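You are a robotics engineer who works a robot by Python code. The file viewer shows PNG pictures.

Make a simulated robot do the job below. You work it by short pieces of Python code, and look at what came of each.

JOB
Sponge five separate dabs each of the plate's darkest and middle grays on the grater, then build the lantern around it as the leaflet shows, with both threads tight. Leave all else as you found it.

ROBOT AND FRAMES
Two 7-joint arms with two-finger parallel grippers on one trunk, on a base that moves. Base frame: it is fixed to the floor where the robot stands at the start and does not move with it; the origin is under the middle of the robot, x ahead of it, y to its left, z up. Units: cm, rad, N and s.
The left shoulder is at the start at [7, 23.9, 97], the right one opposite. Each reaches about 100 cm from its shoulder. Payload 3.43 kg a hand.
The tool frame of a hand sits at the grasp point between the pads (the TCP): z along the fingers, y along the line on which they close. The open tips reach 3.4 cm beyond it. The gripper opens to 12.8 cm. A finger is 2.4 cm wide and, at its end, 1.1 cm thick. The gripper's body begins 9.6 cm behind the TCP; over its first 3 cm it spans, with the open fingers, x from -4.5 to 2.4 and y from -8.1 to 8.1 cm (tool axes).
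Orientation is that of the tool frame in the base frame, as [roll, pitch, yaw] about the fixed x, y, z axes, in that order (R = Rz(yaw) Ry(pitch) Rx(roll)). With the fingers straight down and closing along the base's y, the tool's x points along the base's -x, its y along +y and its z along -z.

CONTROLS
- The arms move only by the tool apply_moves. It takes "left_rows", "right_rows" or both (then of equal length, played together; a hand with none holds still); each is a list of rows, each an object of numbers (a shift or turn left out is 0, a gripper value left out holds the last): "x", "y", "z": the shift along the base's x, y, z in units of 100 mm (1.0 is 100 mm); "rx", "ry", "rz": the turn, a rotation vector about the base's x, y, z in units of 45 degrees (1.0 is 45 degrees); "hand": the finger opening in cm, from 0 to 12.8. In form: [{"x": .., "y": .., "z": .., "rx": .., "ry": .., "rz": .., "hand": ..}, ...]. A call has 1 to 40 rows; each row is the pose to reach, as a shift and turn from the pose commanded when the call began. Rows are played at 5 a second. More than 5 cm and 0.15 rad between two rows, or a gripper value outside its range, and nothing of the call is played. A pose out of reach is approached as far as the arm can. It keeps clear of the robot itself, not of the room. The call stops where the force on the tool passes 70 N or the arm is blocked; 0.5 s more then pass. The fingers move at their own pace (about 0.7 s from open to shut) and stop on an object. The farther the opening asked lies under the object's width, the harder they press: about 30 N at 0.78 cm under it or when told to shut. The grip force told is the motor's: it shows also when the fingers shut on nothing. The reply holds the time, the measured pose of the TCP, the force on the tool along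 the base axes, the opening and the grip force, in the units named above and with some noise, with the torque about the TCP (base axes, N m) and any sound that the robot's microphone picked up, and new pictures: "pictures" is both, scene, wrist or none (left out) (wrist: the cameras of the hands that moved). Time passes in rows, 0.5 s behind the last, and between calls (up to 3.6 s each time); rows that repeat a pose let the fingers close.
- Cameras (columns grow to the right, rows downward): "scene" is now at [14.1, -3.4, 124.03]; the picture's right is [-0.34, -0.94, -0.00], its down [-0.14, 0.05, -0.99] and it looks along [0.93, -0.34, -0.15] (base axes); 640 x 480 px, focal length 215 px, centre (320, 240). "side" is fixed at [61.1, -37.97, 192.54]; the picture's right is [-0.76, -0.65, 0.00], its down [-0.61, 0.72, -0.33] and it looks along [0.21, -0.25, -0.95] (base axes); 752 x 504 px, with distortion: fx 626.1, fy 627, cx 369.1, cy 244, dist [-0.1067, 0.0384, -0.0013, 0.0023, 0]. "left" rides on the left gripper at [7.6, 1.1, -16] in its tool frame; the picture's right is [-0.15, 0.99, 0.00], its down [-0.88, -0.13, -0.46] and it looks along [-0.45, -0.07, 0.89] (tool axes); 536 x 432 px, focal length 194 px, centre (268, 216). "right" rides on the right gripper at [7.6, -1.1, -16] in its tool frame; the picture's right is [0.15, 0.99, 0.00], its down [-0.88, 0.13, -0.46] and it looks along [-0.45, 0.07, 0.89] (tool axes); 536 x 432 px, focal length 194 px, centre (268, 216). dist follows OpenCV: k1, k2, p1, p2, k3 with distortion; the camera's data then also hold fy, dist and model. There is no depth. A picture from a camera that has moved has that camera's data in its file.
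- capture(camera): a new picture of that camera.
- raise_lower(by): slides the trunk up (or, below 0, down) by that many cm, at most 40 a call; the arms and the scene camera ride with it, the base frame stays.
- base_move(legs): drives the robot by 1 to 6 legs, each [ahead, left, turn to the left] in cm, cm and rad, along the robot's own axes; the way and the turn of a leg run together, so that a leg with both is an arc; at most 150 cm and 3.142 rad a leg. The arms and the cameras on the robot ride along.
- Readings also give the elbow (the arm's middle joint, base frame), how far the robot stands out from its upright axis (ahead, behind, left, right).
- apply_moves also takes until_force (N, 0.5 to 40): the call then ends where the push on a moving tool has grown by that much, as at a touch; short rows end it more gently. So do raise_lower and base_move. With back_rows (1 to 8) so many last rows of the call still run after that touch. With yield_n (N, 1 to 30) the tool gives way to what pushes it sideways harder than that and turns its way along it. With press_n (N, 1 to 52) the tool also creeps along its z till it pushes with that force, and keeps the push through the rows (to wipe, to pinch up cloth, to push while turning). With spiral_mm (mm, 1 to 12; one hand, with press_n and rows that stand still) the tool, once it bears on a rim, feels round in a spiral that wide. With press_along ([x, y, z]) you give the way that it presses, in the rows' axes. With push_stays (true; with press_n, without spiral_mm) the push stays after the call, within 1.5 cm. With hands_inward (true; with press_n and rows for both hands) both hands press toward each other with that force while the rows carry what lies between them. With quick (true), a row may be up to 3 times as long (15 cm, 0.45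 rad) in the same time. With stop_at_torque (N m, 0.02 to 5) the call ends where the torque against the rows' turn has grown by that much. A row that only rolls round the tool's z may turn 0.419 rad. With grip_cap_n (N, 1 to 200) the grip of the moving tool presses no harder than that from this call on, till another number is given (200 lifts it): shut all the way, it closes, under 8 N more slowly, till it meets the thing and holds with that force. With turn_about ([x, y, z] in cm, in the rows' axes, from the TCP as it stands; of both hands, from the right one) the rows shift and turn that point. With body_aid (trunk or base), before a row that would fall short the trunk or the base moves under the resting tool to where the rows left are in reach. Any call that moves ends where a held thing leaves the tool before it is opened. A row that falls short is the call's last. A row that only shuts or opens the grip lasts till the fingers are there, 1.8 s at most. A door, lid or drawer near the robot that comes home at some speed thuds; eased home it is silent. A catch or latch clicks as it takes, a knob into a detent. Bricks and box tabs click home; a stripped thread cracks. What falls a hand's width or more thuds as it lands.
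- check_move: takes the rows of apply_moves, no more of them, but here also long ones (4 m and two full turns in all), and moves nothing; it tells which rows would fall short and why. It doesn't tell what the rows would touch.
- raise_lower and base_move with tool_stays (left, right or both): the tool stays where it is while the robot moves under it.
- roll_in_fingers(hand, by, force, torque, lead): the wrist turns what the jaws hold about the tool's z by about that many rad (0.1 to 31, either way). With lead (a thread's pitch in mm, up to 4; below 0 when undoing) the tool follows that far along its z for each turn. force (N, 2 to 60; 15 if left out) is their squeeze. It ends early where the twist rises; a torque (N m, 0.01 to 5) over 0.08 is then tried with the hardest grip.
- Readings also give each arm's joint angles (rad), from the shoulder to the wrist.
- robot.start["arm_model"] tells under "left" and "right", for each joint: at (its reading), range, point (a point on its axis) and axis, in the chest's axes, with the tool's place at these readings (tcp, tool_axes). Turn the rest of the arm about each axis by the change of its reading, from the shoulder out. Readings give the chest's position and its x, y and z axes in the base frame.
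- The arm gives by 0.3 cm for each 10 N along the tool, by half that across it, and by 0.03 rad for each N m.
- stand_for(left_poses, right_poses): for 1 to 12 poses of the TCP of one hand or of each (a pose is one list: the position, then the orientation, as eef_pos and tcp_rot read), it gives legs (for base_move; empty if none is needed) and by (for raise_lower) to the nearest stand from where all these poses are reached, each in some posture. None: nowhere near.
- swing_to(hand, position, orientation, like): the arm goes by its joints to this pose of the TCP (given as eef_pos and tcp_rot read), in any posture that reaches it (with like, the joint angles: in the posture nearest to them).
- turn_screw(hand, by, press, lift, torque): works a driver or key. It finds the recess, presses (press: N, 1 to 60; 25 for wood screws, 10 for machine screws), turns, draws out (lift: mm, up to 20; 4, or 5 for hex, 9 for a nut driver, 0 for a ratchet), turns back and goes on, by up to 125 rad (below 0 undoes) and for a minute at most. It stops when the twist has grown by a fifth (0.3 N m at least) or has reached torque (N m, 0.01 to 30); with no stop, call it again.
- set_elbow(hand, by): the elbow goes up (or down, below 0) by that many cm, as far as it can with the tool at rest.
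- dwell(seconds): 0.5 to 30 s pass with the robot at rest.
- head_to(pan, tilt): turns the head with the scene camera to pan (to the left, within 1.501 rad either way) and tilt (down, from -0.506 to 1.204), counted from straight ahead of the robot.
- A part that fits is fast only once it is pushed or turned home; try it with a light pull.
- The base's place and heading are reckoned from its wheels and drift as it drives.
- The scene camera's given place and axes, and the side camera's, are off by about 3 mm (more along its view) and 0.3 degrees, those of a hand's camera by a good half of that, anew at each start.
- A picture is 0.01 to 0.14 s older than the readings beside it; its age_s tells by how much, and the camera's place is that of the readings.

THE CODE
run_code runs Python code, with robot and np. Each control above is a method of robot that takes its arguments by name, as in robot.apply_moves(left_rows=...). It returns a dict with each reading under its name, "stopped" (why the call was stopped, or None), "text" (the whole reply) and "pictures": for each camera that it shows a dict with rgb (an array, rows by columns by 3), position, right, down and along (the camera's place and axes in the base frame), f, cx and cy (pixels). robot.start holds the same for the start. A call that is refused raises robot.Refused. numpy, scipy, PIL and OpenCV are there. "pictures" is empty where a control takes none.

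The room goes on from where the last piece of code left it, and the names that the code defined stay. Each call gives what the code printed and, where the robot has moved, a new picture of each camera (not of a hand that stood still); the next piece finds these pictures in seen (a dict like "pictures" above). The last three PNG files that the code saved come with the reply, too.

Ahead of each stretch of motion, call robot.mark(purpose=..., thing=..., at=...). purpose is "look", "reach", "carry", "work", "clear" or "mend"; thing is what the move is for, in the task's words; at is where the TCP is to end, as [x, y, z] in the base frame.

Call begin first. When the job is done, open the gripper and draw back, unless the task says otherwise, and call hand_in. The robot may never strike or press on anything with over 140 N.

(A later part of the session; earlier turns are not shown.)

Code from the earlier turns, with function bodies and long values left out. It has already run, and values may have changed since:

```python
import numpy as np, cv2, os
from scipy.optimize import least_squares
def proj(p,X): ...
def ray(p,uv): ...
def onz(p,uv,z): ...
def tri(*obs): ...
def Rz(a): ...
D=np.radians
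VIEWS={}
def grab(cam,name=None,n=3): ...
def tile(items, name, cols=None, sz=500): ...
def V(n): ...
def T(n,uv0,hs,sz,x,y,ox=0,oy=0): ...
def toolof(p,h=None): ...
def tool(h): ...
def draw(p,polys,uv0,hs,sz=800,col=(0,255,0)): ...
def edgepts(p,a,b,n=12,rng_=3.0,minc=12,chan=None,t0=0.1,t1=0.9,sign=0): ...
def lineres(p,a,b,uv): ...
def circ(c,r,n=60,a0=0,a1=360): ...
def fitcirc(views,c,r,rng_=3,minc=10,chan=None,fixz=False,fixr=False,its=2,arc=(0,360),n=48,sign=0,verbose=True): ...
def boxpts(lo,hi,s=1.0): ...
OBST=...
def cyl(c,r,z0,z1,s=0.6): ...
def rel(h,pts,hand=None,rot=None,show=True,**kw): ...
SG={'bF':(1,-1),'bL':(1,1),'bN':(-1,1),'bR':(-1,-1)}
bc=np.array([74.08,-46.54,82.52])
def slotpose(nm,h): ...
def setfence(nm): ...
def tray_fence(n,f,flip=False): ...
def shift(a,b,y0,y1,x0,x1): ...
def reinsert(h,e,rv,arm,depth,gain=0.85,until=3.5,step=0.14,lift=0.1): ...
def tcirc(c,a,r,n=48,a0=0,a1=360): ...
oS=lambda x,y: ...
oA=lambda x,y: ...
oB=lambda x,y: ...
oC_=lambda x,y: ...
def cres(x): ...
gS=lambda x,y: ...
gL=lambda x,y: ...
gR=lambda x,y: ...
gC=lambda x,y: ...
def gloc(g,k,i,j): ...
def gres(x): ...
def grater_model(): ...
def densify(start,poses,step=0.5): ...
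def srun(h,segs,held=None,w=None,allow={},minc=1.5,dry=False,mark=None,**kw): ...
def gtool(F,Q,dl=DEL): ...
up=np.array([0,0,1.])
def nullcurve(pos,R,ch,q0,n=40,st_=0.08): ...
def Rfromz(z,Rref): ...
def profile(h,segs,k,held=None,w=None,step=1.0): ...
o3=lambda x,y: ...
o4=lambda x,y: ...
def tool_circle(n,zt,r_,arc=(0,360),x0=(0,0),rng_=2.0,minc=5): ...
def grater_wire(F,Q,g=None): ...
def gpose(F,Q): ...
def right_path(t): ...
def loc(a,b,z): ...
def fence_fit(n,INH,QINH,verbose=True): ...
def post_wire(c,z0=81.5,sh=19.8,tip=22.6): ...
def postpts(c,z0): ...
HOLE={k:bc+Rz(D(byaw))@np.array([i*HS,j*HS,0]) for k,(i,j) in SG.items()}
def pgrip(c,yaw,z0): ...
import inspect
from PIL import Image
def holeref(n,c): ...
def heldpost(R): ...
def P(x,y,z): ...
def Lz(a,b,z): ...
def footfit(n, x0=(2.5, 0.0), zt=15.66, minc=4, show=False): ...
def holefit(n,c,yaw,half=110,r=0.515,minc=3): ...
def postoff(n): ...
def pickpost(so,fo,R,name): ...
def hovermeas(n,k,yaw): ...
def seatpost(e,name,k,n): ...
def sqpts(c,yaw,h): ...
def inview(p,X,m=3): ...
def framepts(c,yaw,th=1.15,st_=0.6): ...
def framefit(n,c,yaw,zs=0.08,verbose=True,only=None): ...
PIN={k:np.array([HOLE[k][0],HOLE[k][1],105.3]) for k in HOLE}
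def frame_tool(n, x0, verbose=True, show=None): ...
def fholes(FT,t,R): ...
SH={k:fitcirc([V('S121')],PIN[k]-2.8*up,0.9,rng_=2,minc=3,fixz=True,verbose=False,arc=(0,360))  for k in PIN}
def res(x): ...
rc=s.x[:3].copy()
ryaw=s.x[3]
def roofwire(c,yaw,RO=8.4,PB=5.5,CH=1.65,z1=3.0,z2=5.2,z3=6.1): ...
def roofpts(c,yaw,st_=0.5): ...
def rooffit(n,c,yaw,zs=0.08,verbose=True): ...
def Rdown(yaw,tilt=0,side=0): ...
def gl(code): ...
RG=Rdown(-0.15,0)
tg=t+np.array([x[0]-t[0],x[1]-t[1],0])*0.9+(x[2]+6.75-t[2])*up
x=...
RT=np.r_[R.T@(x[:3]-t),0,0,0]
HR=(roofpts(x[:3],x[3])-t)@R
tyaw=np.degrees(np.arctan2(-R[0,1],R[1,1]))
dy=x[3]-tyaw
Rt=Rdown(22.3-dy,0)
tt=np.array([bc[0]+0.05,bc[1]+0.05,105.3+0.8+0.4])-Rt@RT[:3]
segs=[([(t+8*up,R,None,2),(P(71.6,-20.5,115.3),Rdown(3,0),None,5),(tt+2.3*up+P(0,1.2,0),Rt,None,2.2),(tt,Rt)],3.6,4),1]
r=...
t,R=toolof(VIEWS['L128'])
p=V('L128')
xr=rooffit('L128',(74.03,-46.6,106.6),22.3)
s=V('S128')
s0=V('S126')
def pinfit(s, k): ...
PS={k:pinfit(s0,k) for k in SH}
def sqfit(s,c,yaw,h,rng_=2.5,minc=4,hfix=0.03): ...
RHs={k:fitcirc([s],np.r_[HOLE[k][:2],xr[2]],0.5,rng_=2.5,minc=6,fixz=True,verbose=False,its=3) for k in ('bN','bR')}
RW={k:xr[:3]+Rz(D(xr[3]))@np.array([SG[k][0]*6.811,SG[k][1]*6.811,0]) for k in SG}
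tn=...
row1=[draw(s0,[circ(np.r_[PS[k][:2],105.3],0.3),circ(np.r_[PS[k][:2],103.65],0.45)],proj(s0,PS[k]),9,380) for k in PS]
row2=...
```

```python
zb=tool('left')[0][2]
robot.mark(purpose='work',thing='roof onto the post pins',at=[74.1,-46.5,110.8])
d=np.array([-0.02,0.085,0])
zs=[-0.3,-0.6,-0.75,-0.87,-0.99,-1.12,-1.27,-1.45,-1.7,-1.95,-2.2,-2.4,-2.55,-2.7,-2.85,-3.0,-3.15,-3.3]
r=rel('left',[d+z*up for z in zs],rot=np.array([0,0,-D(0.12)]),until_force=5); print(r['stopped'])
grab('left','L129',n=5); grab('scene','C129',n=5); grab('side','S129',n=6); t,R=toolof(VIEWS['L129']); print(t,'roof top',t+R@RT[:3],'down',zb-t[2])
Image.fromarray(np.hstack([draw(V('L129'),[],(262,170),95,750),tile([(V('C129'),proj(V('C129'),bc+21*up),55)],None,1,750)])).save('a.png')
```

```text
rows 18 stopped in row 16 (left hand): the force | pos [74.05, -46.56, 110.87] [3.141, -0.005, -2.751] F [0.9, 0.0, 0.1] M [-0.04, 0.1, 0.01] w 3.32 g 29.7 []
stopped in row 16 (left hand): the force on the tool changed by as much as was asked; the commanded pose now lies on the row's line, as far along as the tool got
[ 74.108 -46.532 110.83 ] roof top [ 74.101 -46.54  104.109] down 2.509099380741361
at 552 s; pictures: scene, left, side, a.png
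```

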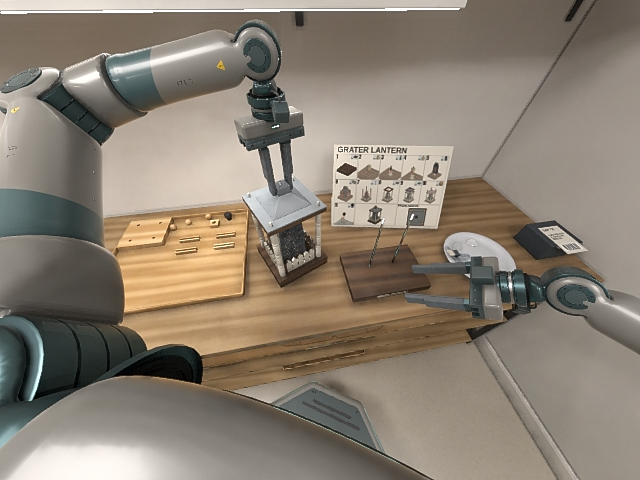

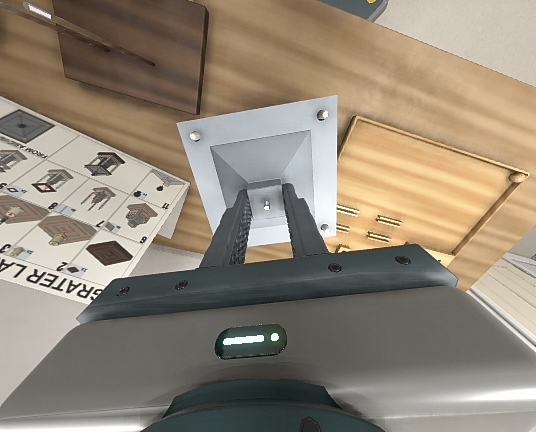

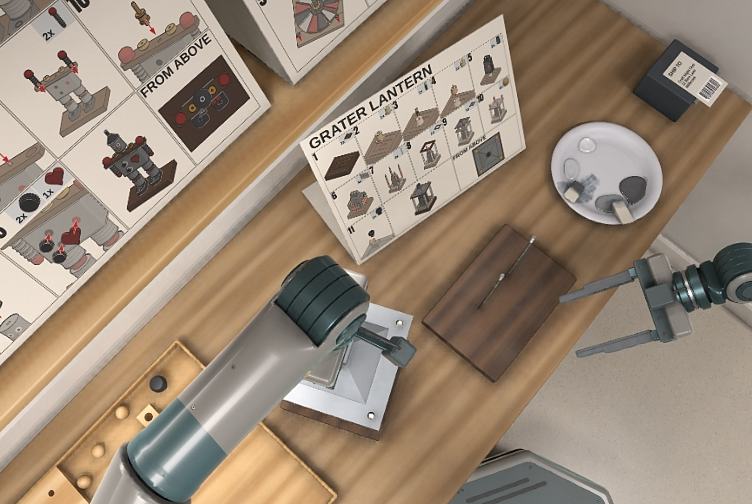

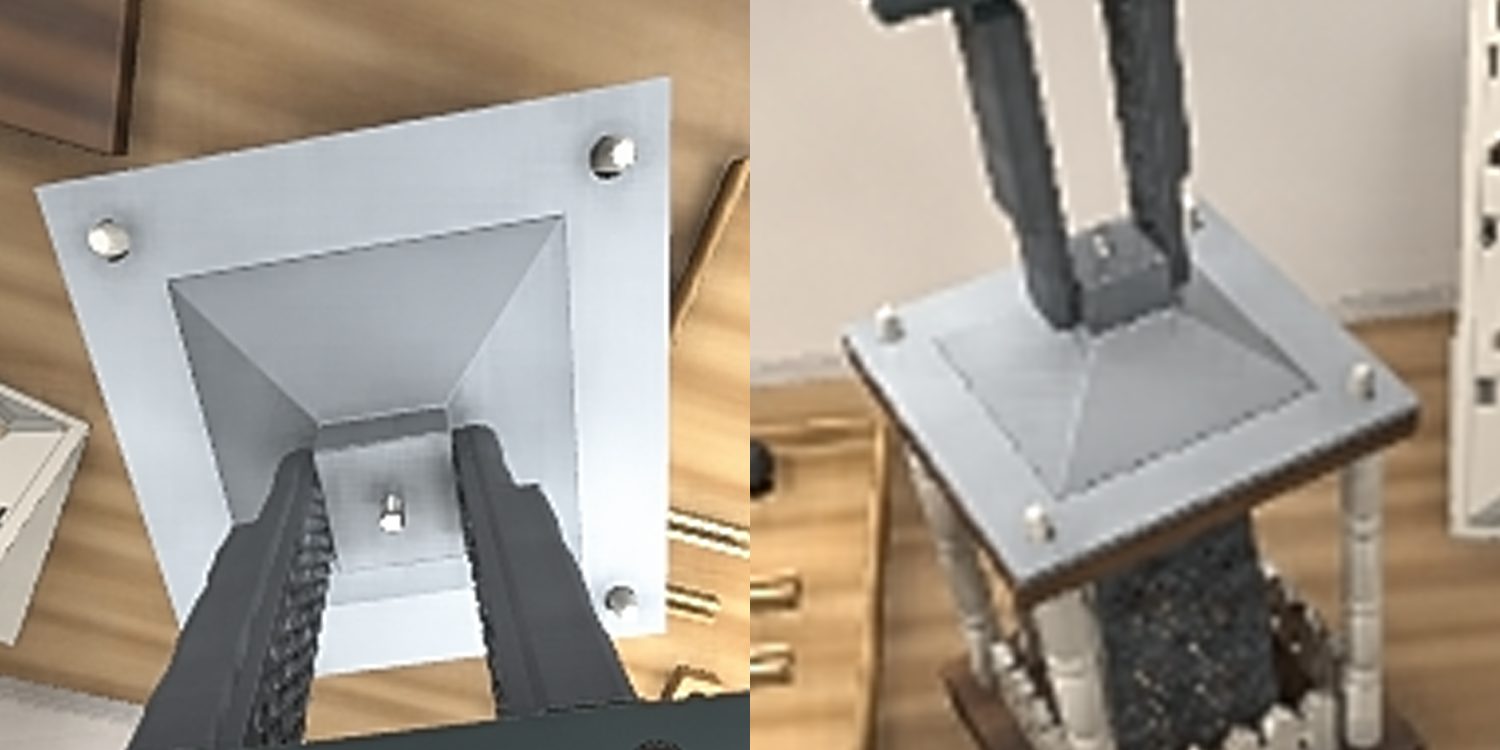

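```python
BE={'b1':np.array([96.3,-2.6,80.7]),'b2':np.array([98.3,-7.5,80.7]),'b3':np.array([100,-15,80.7]),'b4':np.array([64,13,80.7])}; KN=np.array([98.3,-23,81.3])
def best(X,k=5,names=None):
    sc=[]
    for n in (names or VIEWS):
        if n[0] not in 'LR' : continue
        try: p=V(n)
        except Exception: continue
        if VIEWS[n].get('stand')!=2 or not inview(p,X,14): continue
        t_,R_=toolof(VIEWS[n]); q=R_.T@(X-t_); sg=1 if n[0]=='L' else -1
        xe=7.6+(q[0]-7.6)*6.4/(q[2]+16)
        if xe<2.9: continue
        sc.append((np.linalg.norm(X-p['position']),n))
    return [n for d_,n in sorted(sc)[:k]]
rows_=[]
for k,X in list(BE.items())+[('knob',KN)]:
    ns=best(X,40); ns=[n for n in ns]; pick=ns[:2]+ns[4:5]+ns[10:11]+ns[-6:-5]; print(k,ns)
    rows_.append(tile([(V(n),proj(V(n),X),2.6*194/((X-V(n)['position'])@V(n)['along'])) for n in pick],None,5,280))
Image.fromarray(np.vstack(rows_)).save('a.png')
```

```text
b1 ['L60', 'L61', 'L46', 'L93', 'L56', 'L55', 'L96', 'L101', 'L100', 'L109', 'L117', 'L113', 'L102', 'L110', 'L118', 'L114', 'L116', 'L115', 'R62', 'R65', 'R63', 'R64', 'R60', 'R57', 'R59', 'R58', 'R46', 'R47', 'R121', 'R69', 'R68', 'R66', 'R74', 'R88', 'R96', 'R86', 'R83', 'R85', 'R82', 'R81']
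b2 ['L96', 'L56', 'L55', 'L46', 'L93', 'L101', 'L100', 'L109', 'L117', 'L102', 'L110', 'L113', 'L118', 'L114', 'L116', 'L115', 'R62', 'R65', 'R63', 'R64', 'R60', 'R57', 'R59', 'R58', 'R46', 'R47', 'R121', 'R69', 'R68', 'R66', 'R74', 'R88', 'R96', 'R86', 'R83', 'R85', 'R82', 'R81', 'R79', 'R39']
b3 ['L96', 'L56', 'L55', 'L46', 'L109', 'L117', 'L110', 'L113', 'L118', 'L114', 'L116', 'L115', 'R62', 'R65', 'R63', 'R64', 'R60', 'R57', 'R59', 'R58', 'R46', 'R47', 'L2', 'R121', 'R69', 'R68', 'R66', 'R74', 'R88', 'R96', 'R86', 'R83', 'R85', 'R81', 'R82', 'R79', 'R39', 'R40', 'R41', 'R15']
b4 ['L122', 'L121', 'L60', 'L61', 'L101', 'L100', 'L102', 'L123', 'L125', 'L119', 'L124', 'L126a', 'R62', 'R65', 'R63', 'R64', 'L129', 'L128', 'R60', 'R57', 'R59', 'R58', 'R46', 'R47', 'R121', 'R74', 'R69', 'R68', 'R66', 'R88', 'R96', 'R86', 'R83', 'R85', 'R82', 'R81', 'R79', 'R39', 'R40', 'R16']
knob ['L96', 'L55', 'L56', 'L46', 'L93', 'L90', 'L109', 'L110', 'L117', 'L116', 'L113', 'L82', 'L118', 'L115', 'L114', 'L123', 'R62', 'R65', 'R63', 'R64', 'R60', 'R57', 'R59', 'R58', 'R46', 'R47', 'L2', 'R121', 'R69', 'R68', 'R66', 'R74', 'R88', 'R96', 'R86', 'R83', 'R85', 'R81', 'R82', 'R79']
at 552 s; pictures: a.png
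```

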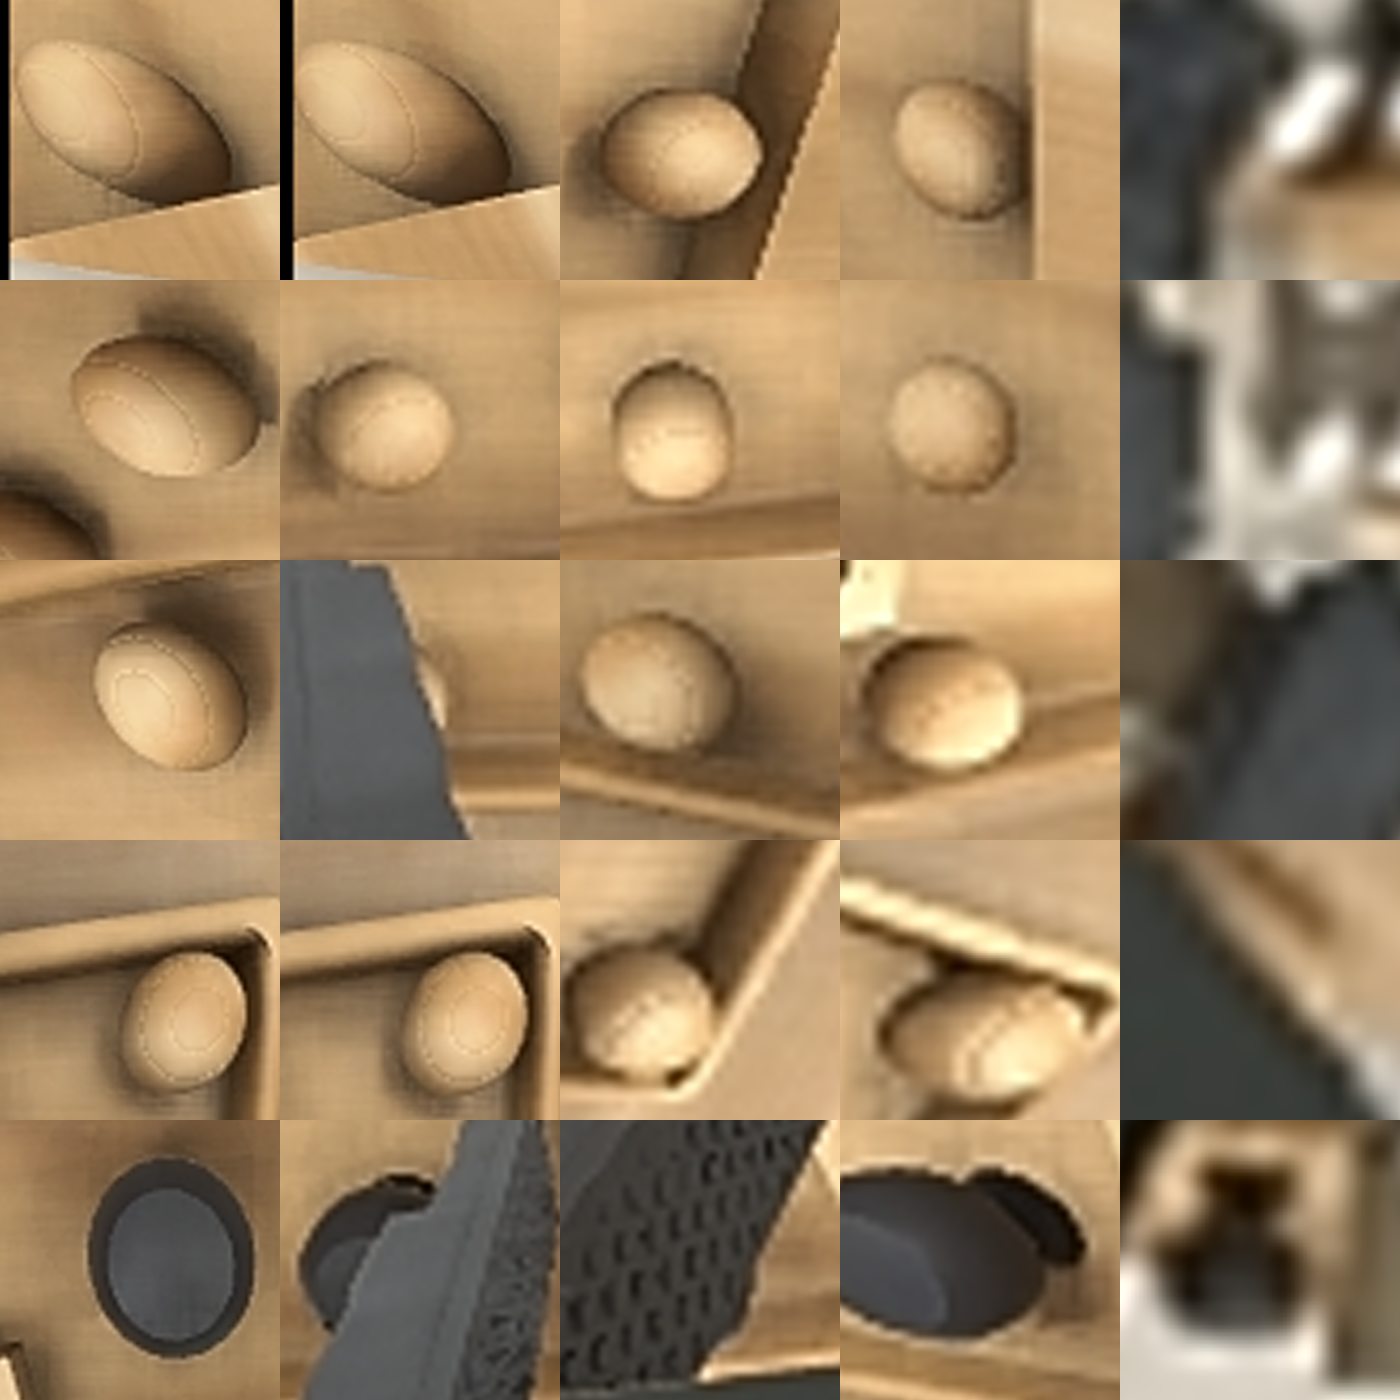

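```python
def sil(p,c,r,n=40):
    c=np.array(c,float); d=c-p['position']; L=np.linalg.norm(d); d=d/L; a=np.cross(d,[0.3,0.5,0.1]); a/=np.linalg.norm(a); b=np.cross(d,a); an=np.linspace(0,2*np.pi,n+1)
    return c-d*r*r/L+r*np.sqrt(1-(r/L)**2)*(np.outer(np.cos(an),a)+np.outer(np.sin(an),b))
def spherefit(names,c,r,rng0=4,minc=3,fixr=None,fixz=None,sig=0.08,its=3,verbose=True):
    x=np.r_[c,r,np.zeros(3*len(names))].astype(float)
    for it in range(its):
        E=[]
        for k,n in enumerate(names):
            p=V(n); C=sil(p,x[:3]+x[4+3*k:7+3*k],x[3]); sc=194/np.linalg.norm(x[:3]-p['position']); rg=max(1.2,(0.45 if it==0 else 0.2)*sc) if rng0 is None or it else rng0
            uv=np.vstack([edgepts(p,C[i],C[i+1],1,rg,minc,None,0.5,0.5) for i in range(40)]); E.append([ray(p,u_) for u_ in uv])
        def res(y):
            o=[]
            for k,rs in enumerate(E):
                cc=y[:3]+y[4+3*k:7+3*k]
                o+=[(np.linalg.norm(np.cross(cc-oo,d/np.linalg.norm(d)))-y[3])/0.04 for oo,d in rs]
            return np.r_[o,y[4:]/sig*2,(y[3]-(fixr or r))/(0.002 if fixr else 1),(y[2]-(fixz or c[2]))/(0.002 if fixz else 1)]
        s=least_squares(res,x,loss='cauchy'); x=s.x
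    if verbose: print(names,x[:4],[len(e_) for e_ in E],round(float(np.median(np.abs(s.fun)))*0.04,3))
    return x
VB={'b1':['L93','L96','L101','L100','L109','L117','L110','L46'],'b2':['L96','L56','L46','L93','L101','L109','L117','L110'],'b3':['L96','L109','L117','L110','L113','L118'],'b4':['L122','L121','L60','L101','L100','L102']}
init={'b1':(96.4,-3.0,80.7),'b2':(98.2,-7.9,80.7),'b3':(99.7,-14.9,80.7),'b4':(63.3,13.6,80.7)}
rows_=[]
for k in VB:
    x=spherefit(VB[k],init[k],1.2,rng0=None,its=4); BE[k]=x[:3].copy()
    rows_.append(np.hstack([draw(V(n),[sil(V(n),x[:3]+x[4+3*i:7+3*i],x[3])],proj(V(n),x[:3]),2.3*194/((x[:3]-V(n)['position'])@V(n)['along']),250) for i,n in enumerate(VB[k][:6])]))
Image.fromarray(np.vstack(rows_)).save('a.png')
```

```text
['L93', 'L96', 'L101', 'L100', 'L109', 'L117', 'L110', 'L46'] [96.466 -2.822 81.032  1.04 ] [35, 36, 38, 39, 33, 30, 35, 27] 0.025
['L96', 'L56', 'L46', 'L93', 'L101', 'L109', 'L117', 'L110'] [98.354 -8.039 80.649  1.153] [39, 33, 32, 35, 31, 37, 37, 34] 0.028
['L96', 'L109', 'L117', 'L110', 'L113', 'L118'] [ 99.834 -14.897  80.898   1.171] [18, 25, 21, 16, 27, 26] 0.042
['L122', 'L121', 'L60', 'L101', 'L100', 'L102'] [63.345 13.794 80.452  1.19 ] [17, 19, 20, 19, 16, 24] 0.054
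at 552 s; pictures: a.png
```

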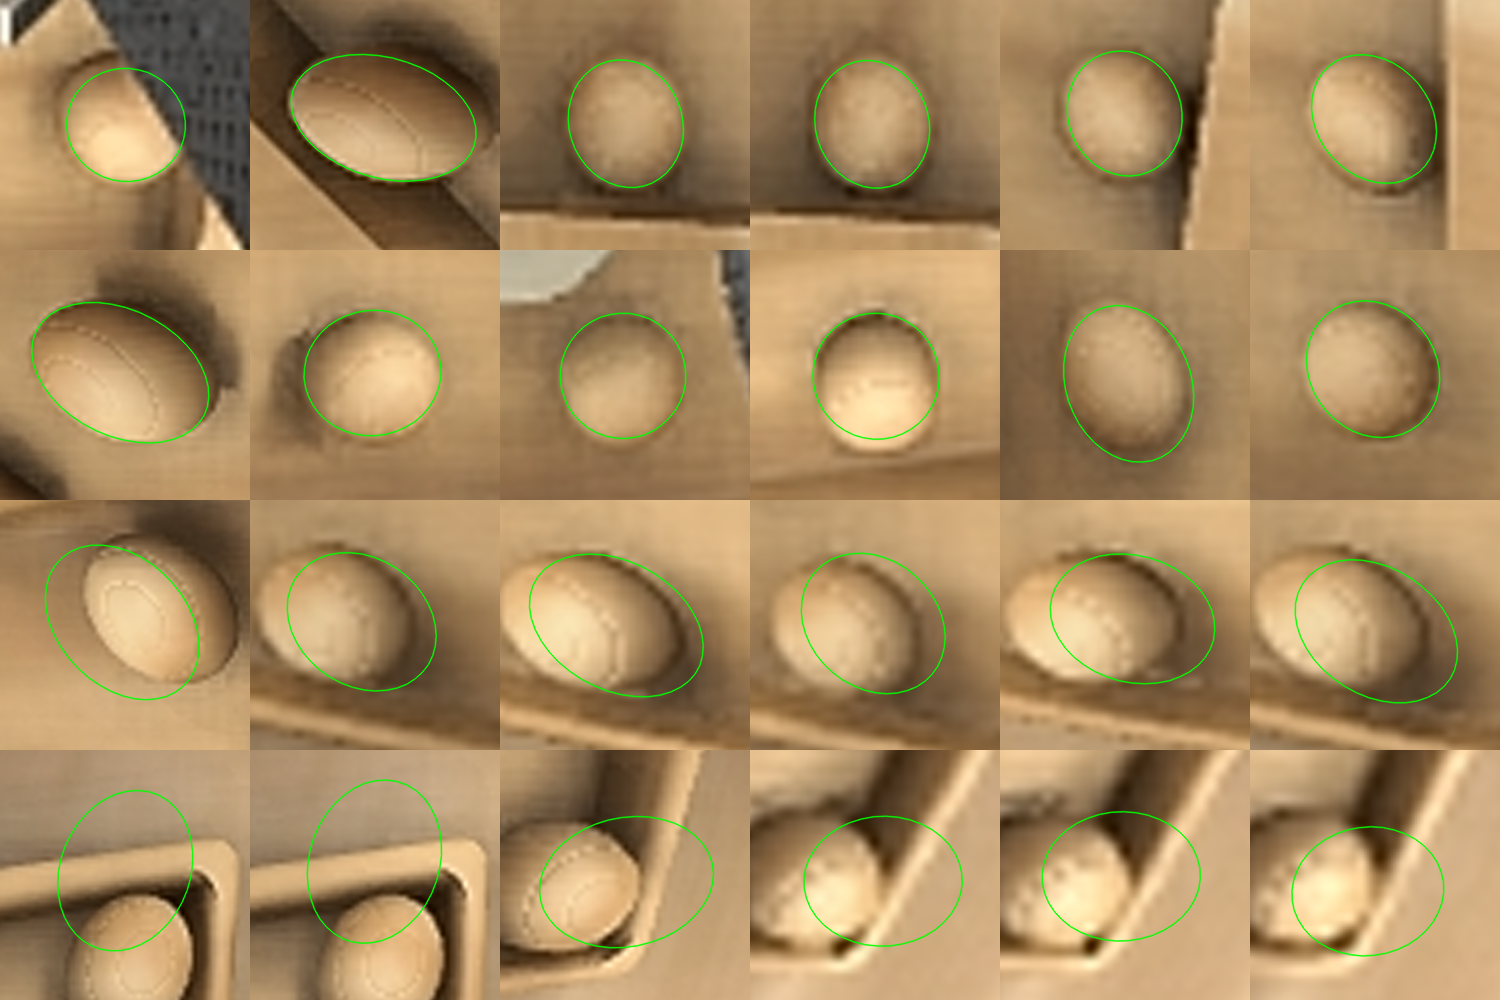

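```python
def esil(p,c,a,h,n=40):
    S_=np.array([1,1,a/h]); q=dict(position=np.array(c)+(np.array(p['position'])-c)*S_); return (sil(q,c,a,n)-c)/S_+c
def ellfit(names,c,a=1.1,h=1.25,minc=3,fix=(1,1,1),sig=0.08,its=4,verbose=True,r0=0.3,mask=None):
    x=np.r_[c,a,h,np.zeros(3*len(names))].astype(float)
    for it in range(its):
        E=[]
        for k,n in enumerate(names):
            p=V(n); C=esil(p,x[:3]+x[5+3*k:8+3*k],x[3],x[4]); sc=194/((x[:3]-p['position'])@p['along']); rg=max(1.0,(r0 if it==0 else 0.13)*sc)
            uv=np.vstack([edgepts(p,C[i],C[i+1],1,rg,minc,None,0.5,0.5) for i in range(40) if mask is None or mask(C[i])]); E.append([ray(p,u_) for u_ in uv])
        def res(y):
            o=[]; S_=np.array([1,1,y[3]/y[4]])
            for k,rs in enumerate(E):
                cc=y[:3]+y[5+3*k:8+3*k]
                if not rs: continue
                O=np.array([q[0] for q in rs]); Dd=np.array([q[1] for q in rs])*S_; Dd/=np.linalg.norm(Dd,axis=1)[:,None]
                o+=list((np.linalg.norm(np.cross((cc-O)*S_,Dd),axis=1)-y[3])/0.04)
            return np.r_[o,y[5:]/sig,(y[2]-c[2])/fix[0],(y[3]-a)/fix[1],(y[4]-h)/fix[2]]
        s=least_squares(res,x,loss='cauchy'); x=s.x
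    if verbose: print(x[:5],[len(e_) for e_ in E],round(float(np.median(np.abs(s.fun)))*0.04,3))
    return x
init={'b1':(96.35,-2.85,80.85),'b2':(98.35,-8.05,80.85),'b3':(99.85,-15.55,80.85),'b4':(64.75,13.25,80.85)}
VB['b1']=['L60','L96','L101','L100','L109','L117','L110','L46']
rows_=[]
for k in VB:
    x=ellfit(VB[k],np.array(init[k]),r0=0.35); BE[k]=x[:3].copy()
    rows_.append(np.hstack([draw(V(n),[esil(V(n),x[:3]+x[5+3*i:8+3*i],x[3],x[4])],proj(V(n),x[:3]),2.3*194/((x[:3]-V(n)['position'])@V(n)['along']),250) for i,n in enumerate(VB[k][:6])]))
Image.fromarray(np.vstack(rows_)).save('a.png')
```

```text
[96.47  -2.81  80.952  1.026  1.428] [37, 36, 38, 40, 33, 31, 34, 26] 0.023
[98.391 -8.035 80.655  1.127  1.355] [36, 34, 33, 38, 40, 39, 37, 35] 0.024
[ 99.85  -15.573  80.7     1.086   1.53 ] [40, 39, 39, 36, 38, 36] 0.026
[64.746 13.633 80.537  1.265  1.367] [31, 28, 37, 33, 30, 33] 0.032
at 552 s; pictures: a.png
```

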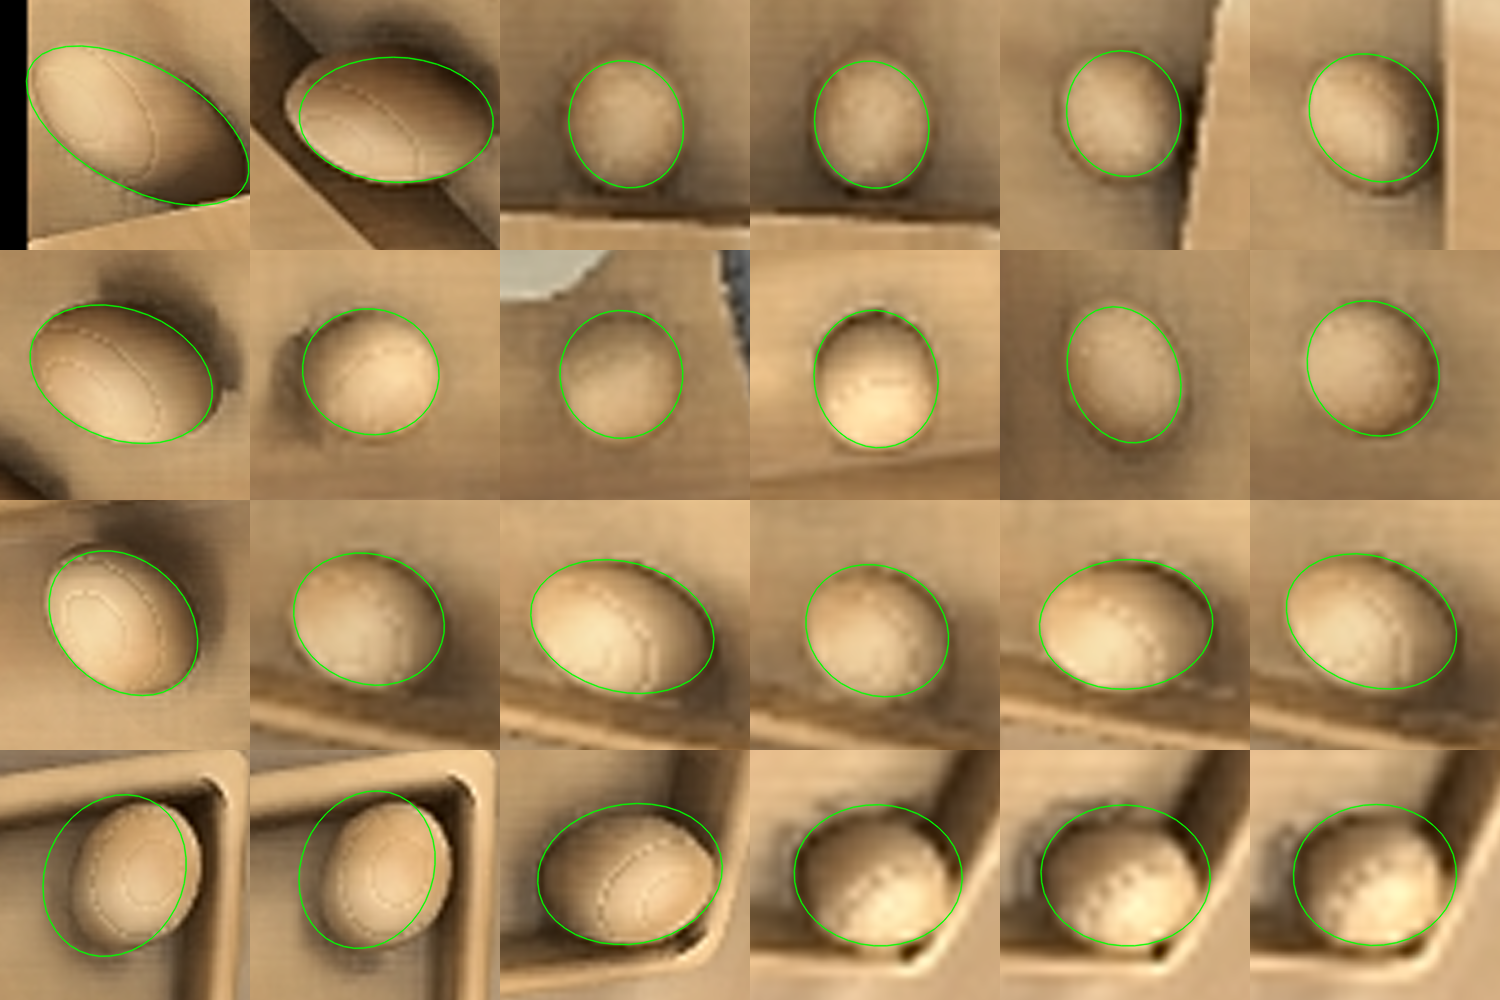

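```python
items=[]
for n in ('L122','L60','L100','L123'):
    p=V(n); X=np.array([64.5,13.8,80.7]); hs=3.6*194/((X-p['position'])@p['along']); items.append((p,proj(p,X),hs)); print(n,p['position'],proj(p,X),hs)
IT=items
tile(items,'a.png',2,700);
```

```text
L122 [65.595  8.863 99.044] [325.846  91.383] 44.95673923056297
L60 [79.839  4.97  99.485] [432.876 180.671] 35.896093405642404
L100 [ 92.166  -7.331 111.984] [400.155 211.629] 18.0821913939531
L123 [ 63.644 -18.063 127.924] [403.403 145.277] 15.613769012816599
at 552 s; pictures: a.png
```

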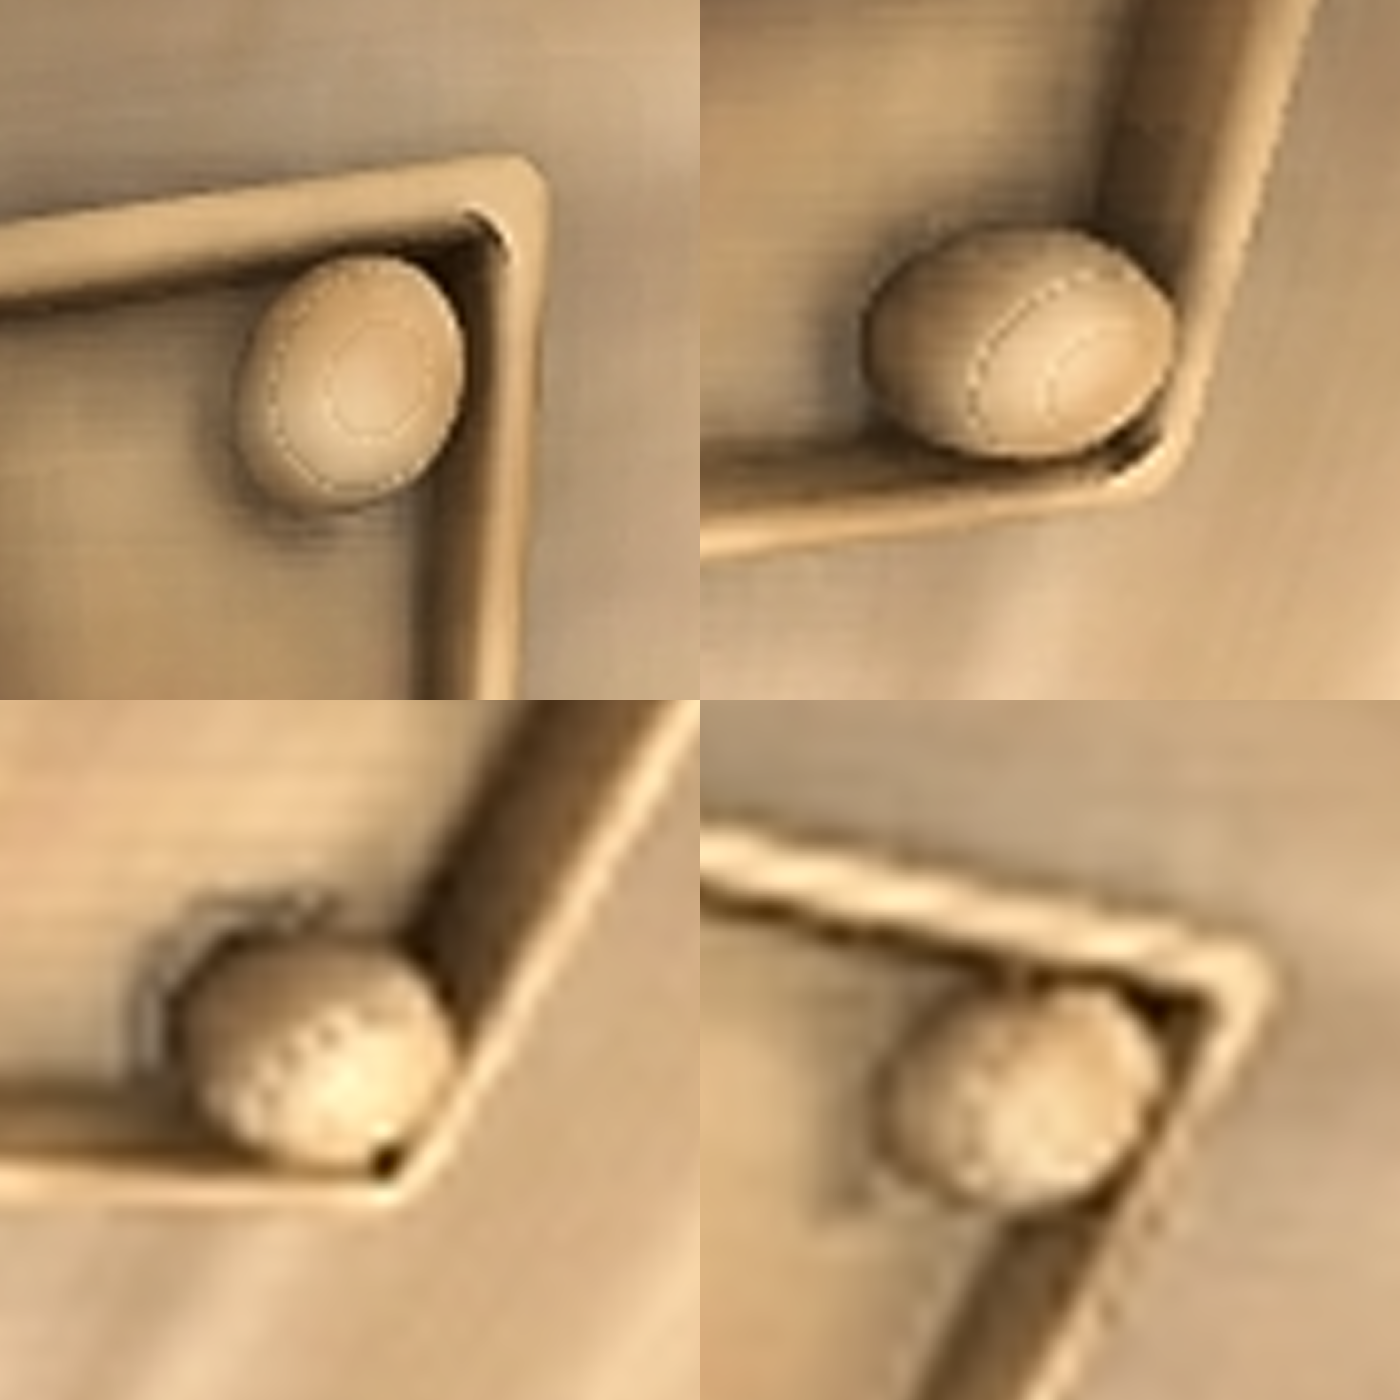

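```python
def IP(i,x_,y_,sz=700,cols=2):
    p,uv0,hs=IT[i]; s_=sz/(2*hs); ox,oy=(i%cols)*sz,(i//cols)*sz
    return (p,(uv0[0]+(x_-ox-sz/2+0.5)/s_,uv0[1]+(y_-oy-sz/2+0.5)/s_))
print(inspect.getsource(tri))
print('notch',tri([IP(0,487,226),IP(1,1135,455),IP(2,385,1163),IP(3,1185,1008)]))
print('outer',tri([IP(0,537,168),IP(1,1175,480),IP(2,398,1197),IP(3,1265,955)]))
print('bead top',tri([IP(0,376,381),IP(1,1103,375),IP(2,345,1110),IP(3,1060,1095)]))
print('floor edges',onz(*IP(0,413,620),79.6),onz(*IP(0,100,303),79.6),onz(*IP(1,1105,120),79.6),onz(*IP(1,760,440),79.6),onz(*IP(2,480,815),79.6),onz(*IP(2,50,1080),79.6))
for z_ in (81.2,81.5): print(z_,'top outer',onz(*IP(0,522,620),z_),onz(*IP(0,100,205),z_),onz(*IP(1,1262,180),z_),onz(*IP(1,800,540),z_),onz(*IP(2,600,885),z_),onz(*IP(2,100,1197),z_),'inner',onz(*IP(0,478,620),z_),onz(*IP(0,100,268),z_))
for z_ in (81.6,82.0): print('ring',onz(*IP(0,376,381),z_),onz(*IP(0,368,378),z_))
x=ellfit(['L122','L121','L60','L100','L123'],np.array([64.6,13.85,80.75]),1.1,1.35,fix=(0.05,0.02,0.05),r0=0.15)
Image.fromarray(np.hstack([draw(V(n),[esil(V(n),x[:3]+x[5+3*i:8+3*i],x[3],x[4])],proj(V(n),x[:3]),2.3*194/((x[:3]-V(n)['position'])@V(n)['along']),300) for i,n in enumerate(['L122','L121','L60','L100','L123'])])).save('a.png')
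```

```text
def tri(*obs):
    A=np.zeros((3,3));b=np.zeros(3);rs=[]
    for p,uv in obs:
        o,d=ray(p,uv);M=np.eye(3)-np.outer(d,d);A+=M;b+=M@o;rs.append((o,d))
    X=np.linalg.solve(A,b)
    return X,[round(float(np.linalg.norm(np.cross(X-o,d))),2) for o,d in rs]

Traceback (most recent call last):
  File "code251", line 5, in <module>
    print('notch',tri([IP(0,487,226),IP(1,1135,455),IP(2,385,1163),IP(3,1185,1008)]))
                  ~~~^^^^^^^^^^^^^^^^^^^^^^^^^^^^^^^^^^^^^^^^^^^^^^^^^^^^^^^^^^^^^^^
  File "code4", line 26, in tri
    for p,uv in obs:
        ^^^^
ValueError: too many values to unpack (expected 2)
at 552 s; pictures: none, as the robot has not moved
```

```python
print('notch',tri(IP(0,487,226),IP(1,1135,455),IP(2,385,1163),IP(3,1185,1008)))
print('outer',tri(IP(0,537,168),IP(1,1175,480),IP(2,398,1197),IP(3,1265,955)))
print('bead top',tri(IP(0,376,381),IP(1,1103,375),IP(2,345,1110),IP(3,1060,1095)))
print('floor edges',onz(*IP(0,413,620),79.6),onz(*IP(0,100,303),79.6),onz(*IP(1,1105,120),79.6),onz(*IP(1,760,440),79.6),onz(*IP(2,480,815),79.6),onz(*IP(2,50,1080),79.6))
for z_ in (81.2,81.5): print(z_,'top outer',onz(*IP(0,522,620),z_),onz(*IP(0,100,205),z_),onz(*IP(1,1262,180),z_),onz(*IP(1,800,540),z_),onz(*IP(2,600,885),z_),onz(*IP(2,100,1197),z_),'inner',onz(*IP(0,478,620),z_),onz(*IP(0,100,268),z_))
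for z_ in (81.6,82.0): print('ring',onz(*IP(0,376,381),z_),onz(*IP(0,368,378),z_))
x=ellfit(['L122','L121','L60','L100','L123'],np.array([64.6,13.85,80.75]),1.1,1.35,fix=(0.05,0.02,0.05),r0=0.15)
Image.fromarray(np.hstack([draw(V(n),[esil(V(n),x[:3]+x[5+3*i:8+3*i],x[3],x[4])],proj(V(n),x[:3]),2.3*194/((x[:3]-V(n)['position'])@V(n)['along']),300) for i,n in enumerate(['L122','L121','L60','L100','L123'])])).save('a.png')
```

```text
notch (array([63.777, 14.948, 81.043]), [0.13, 0.08, 0.05, 0.21])
outer (array([63.274, 15.454, 80.956]), [0.09, 0.14, 0.11, 0.09])
bead top (array([64.862, 13.772, 81.571]), [0.05, 0.18, 0.22, 0.2])
floor edges [67.251 14.798 79.6  ] [63.609 11.441 79.6  ] [63.538 11.85  79.6  ] [66.573 14.816 79.6  ] [63.441 11.635 79.6  ] [66.61 14.99 79.6 ]
81.2 top outer [67.289 15.469 81.2  ] [62.982 11.297 81.2  ] [63.236 12.171 81.2  ] [67.075 15.259 81.2  ] [63.296 11.47  81.2  ] [66.767 15.357 81.2  ] inner [67.218 15.001 81.2  ] [63.486 11.253 81.2  ]
81.5 top outer [67.26  15.358 81.5  ] [63.026 11.257 81.5  ] [63.509 12.052 81.5  ] [67.284 15.09  81.5  ] [63.578 11.287 81.5  ] [67.015 15.136 81.5  ] inner [67.191 14.898 81.5  ] [63.521 11.213 81.5  ]
ring [64.858 13.813 81.6  ] [64.821 13.735 81.6  ]
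ring [64.875 13.7   82.   ] [64.838 13.623 82.   ]
[64.673 13.945 80.747  1.115  1.378] [27, 31, 35, 38, 33] 0.031
at 552 s; pictures: a.png
```

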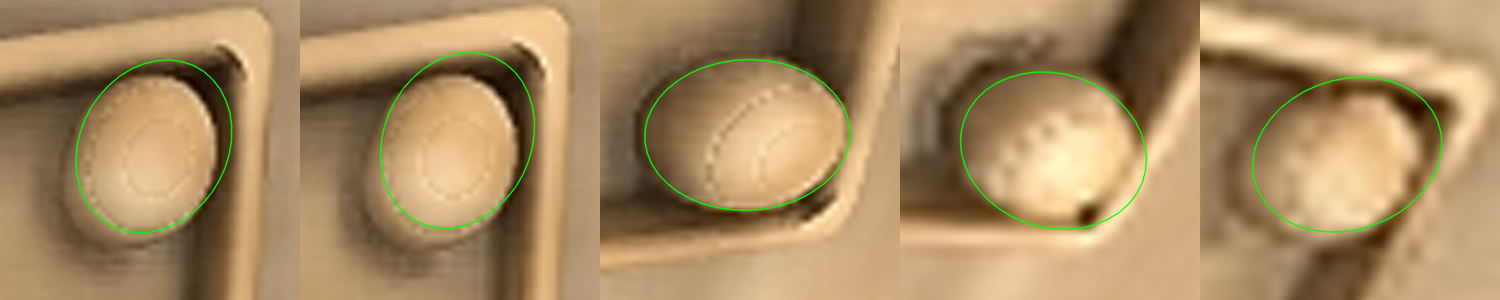

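```python
BE={'b1':np.array([96.47,-2.82,80.75]),'b2':np.array([98.39,-8.03,80.75]),'b3':np.array([99.85,-15.57,80.75]),'b4':np.array([64.88,13.68,80.75])}
PIN={k:np.r_[PS[k][:2],105.3] for k in PS}
def beadpts(c,a=1.1,h=1.35):
    return np.vstack([circ(np.array(c)+z_*up,a*np.sqrt(max(1-(z_/h)**2,0)),14) for z_ in np.linspace(-1.15,h,8)])
print({k:(np.round(v.min(0),1),np.round(v.max(0),1)) for k,v in OBST.items() if k in ('small','block','shelf','wall')})
OBST.pop('small',None); OBST.pop('bead4',None)
for k,c in BE.items(): OBST[k]=beadpts(c)
OBST['knob']=cyl((98.4,-23.7),1.6,79.6,83.2,0.4); OBST['capblock']=boxpts([91,-21.5,79.6],[96.5,-16,81.5],0.6)
OBST['roof']=roofpts((74.11,-46.5,104.08),22.3)
GB=np.array([0.3,0,2.8]); BT=15
def bgrip(C,yaw,tilt=BT,gb=None):
    R_=Rdown(yaw,tilt); return np.array(C)-R_@(GB if gb is None else np.array(gb)),R_
HB=beadpts((0,0,0))@Rdown(0,BT)+GB
t,R=tool('left'); pb,Rb=bgrip(BE['b2'],10)
s1=[([(t,R,4.8)],1,1),2,([(t+5*up,R,4.8)],2.4,2)]
s2=[([(P(75,-32,115),Rdown(19,4),4.4,5),(P(84,-16,101),Rdown(13,12),4.0,8),(pb+6*up,Rb,4.0,3),(pb+1*up,Rb,4.0)],4,3),([(pb,Rb,4.0)],0.6,1),1]
for k in ('roof','p_bL','shelf','b1','b2','b3','block','capblock'): profile('left',s1+s2,k,None,None,step=4)
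srun('left',s1+s2,allow={'roof':0.2,'b2':0.7,'table':0.6},minc=1.5,dry=True)
pw=V('L109'); Image.fromarray(draw(pw,[circ((98.4,-23.7,82),1.6),sqpts((93.75,-18.75,81.5),0,2.75)]+[esil(pw,c,1.1,1.35) for c in BE.values() if c[0]>90],(150,110),110,900)).save('a.png')
```

```text
{'shelf': (array([  85.5, -120. ,  137.5]), array([108. ,  40. , 142.5])), 'wall': (array([ 108., -120.,   79.]), array([108.1,  40. , 140. ])), 'block': (array([87.4, -1.8, 79.5]), array([103.8,  14.4,  81.5])), 'small': (array([ 95.1, -24.5,  79.6]), array([101.2,  -1.4,  82.8]))}
roof [0.7, 0.7, 0.7, 0.7, 1.0, 2.4, 3.1, 2.4, 2.0, 3.3, 6.2, 6.6, 5.9, 6.7, 9.1, 11.4, 11.6, 12.6, 14.4, 16.6, 18.8, 21.0, 23.0, 22.9, 22.7, 22.6, 22.5, 22.5]
p_bL [6.5, 6.5, 6.5, 6.8, 7.6, 8.7, 9.4, 8.7, 7.7, 7.2, 6.4, 5.9, 6.3, 8.1, 10.5, 11.8, 12.4, 13.9, 16.0, 18.2, 20.4, 22.7, 24.3, 24.5, 24.3, 24.2, 24.2, 24.2]
shelf [4.8, 4.8, 4.8, 4.8, 4.8, 4.8, 4.8, 4.9, 5.0, 5.2, 5.4, 5.3, 4.8, 4.1, 3.7, 3.9, 5.2, 7.3, 9.6, 11.9, 14.1, 16.4, 19.4, 21.9, 23.2, 23.7, 24.2, 24.2]
b1 [52.0, 52.0, 52.0, 52.4, 53.3, 54.2, 54.6, 53.7, 51.7, 48.9, 46.1, 42.9, 39.2, 35.4, 31.6, 27.9, 24.1, 20.3, 16.6, 13.1, 9.8, 6.7, 3.4, 1.7, 1.3, 1.3, 1.3, 1.3]
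b2 [49.1, 49.1, 49.1, 49.5, 50.5, 51.4, 51.9, 51.0, 49.2, 46.6, 44.1, 41.1, 37.6, 33.9, 30.3, 26.8, 23.2, 19.6, 16.0, 12.5, 9.2, 6.3, 3.3, 1.4, 0.9, 0.9, 0.9, 0.9]
b3 [45.0, 45.0, 45.0, 45.5, 46.4, 47.5, 48.0, 47.2, 45.7, 43.5, 41.5, 39.0, 35.8, 32.5, 29.2, 26.1, 22.8, 19.4, 15.9, 12.6, 9.6, 7.2, 4.9, 3.8, 3.5, 3.5, 3.5, 3.5]
block [50.4, 50.4, 50.4, 50.8, 51.7, 52.7, 53.1, 52.1, 50.0, 47.1, 44.1, 40.8, 37.1, 33.3, 29.6, 25.9, 22.4, 19.0, 15.9, 13.1, 10.4, 7.7, 4.7, 3.2, 2.9, 2.9, 2.9, 2.9]
capblock [37.7, 37.7, 37.7, 38.3, 39.5, 40.7, 41.3, 40.6, 39.2, 37.3, 35.6, 33.4, 30.6, 27.6, 24.5, 21.6, 18.8, 16.1, 13.3, 10.7, 8.7, 7.2, 5.9, 5.1, 5.0, 4.9, 4.8, 4.8]
28 rows; clearance {'shelf': (3.5, (80, -23, 107)), 'roof': (0.7, (74, -47, 111)), 'b2': (0.9, (98, -8, 85)), 'b3': (3.5, (98, -8, 85)), 'b1': (1.3, (98, -8, 84)), 'block': (2.9, (98, -8, 85)), 'table': (0.7, (98, -8, 84))}
NOT RUN: {'b1': (1.3, 147)} every row is in reach 36.7
at 552 s; pictures: scene, side, a.png
```

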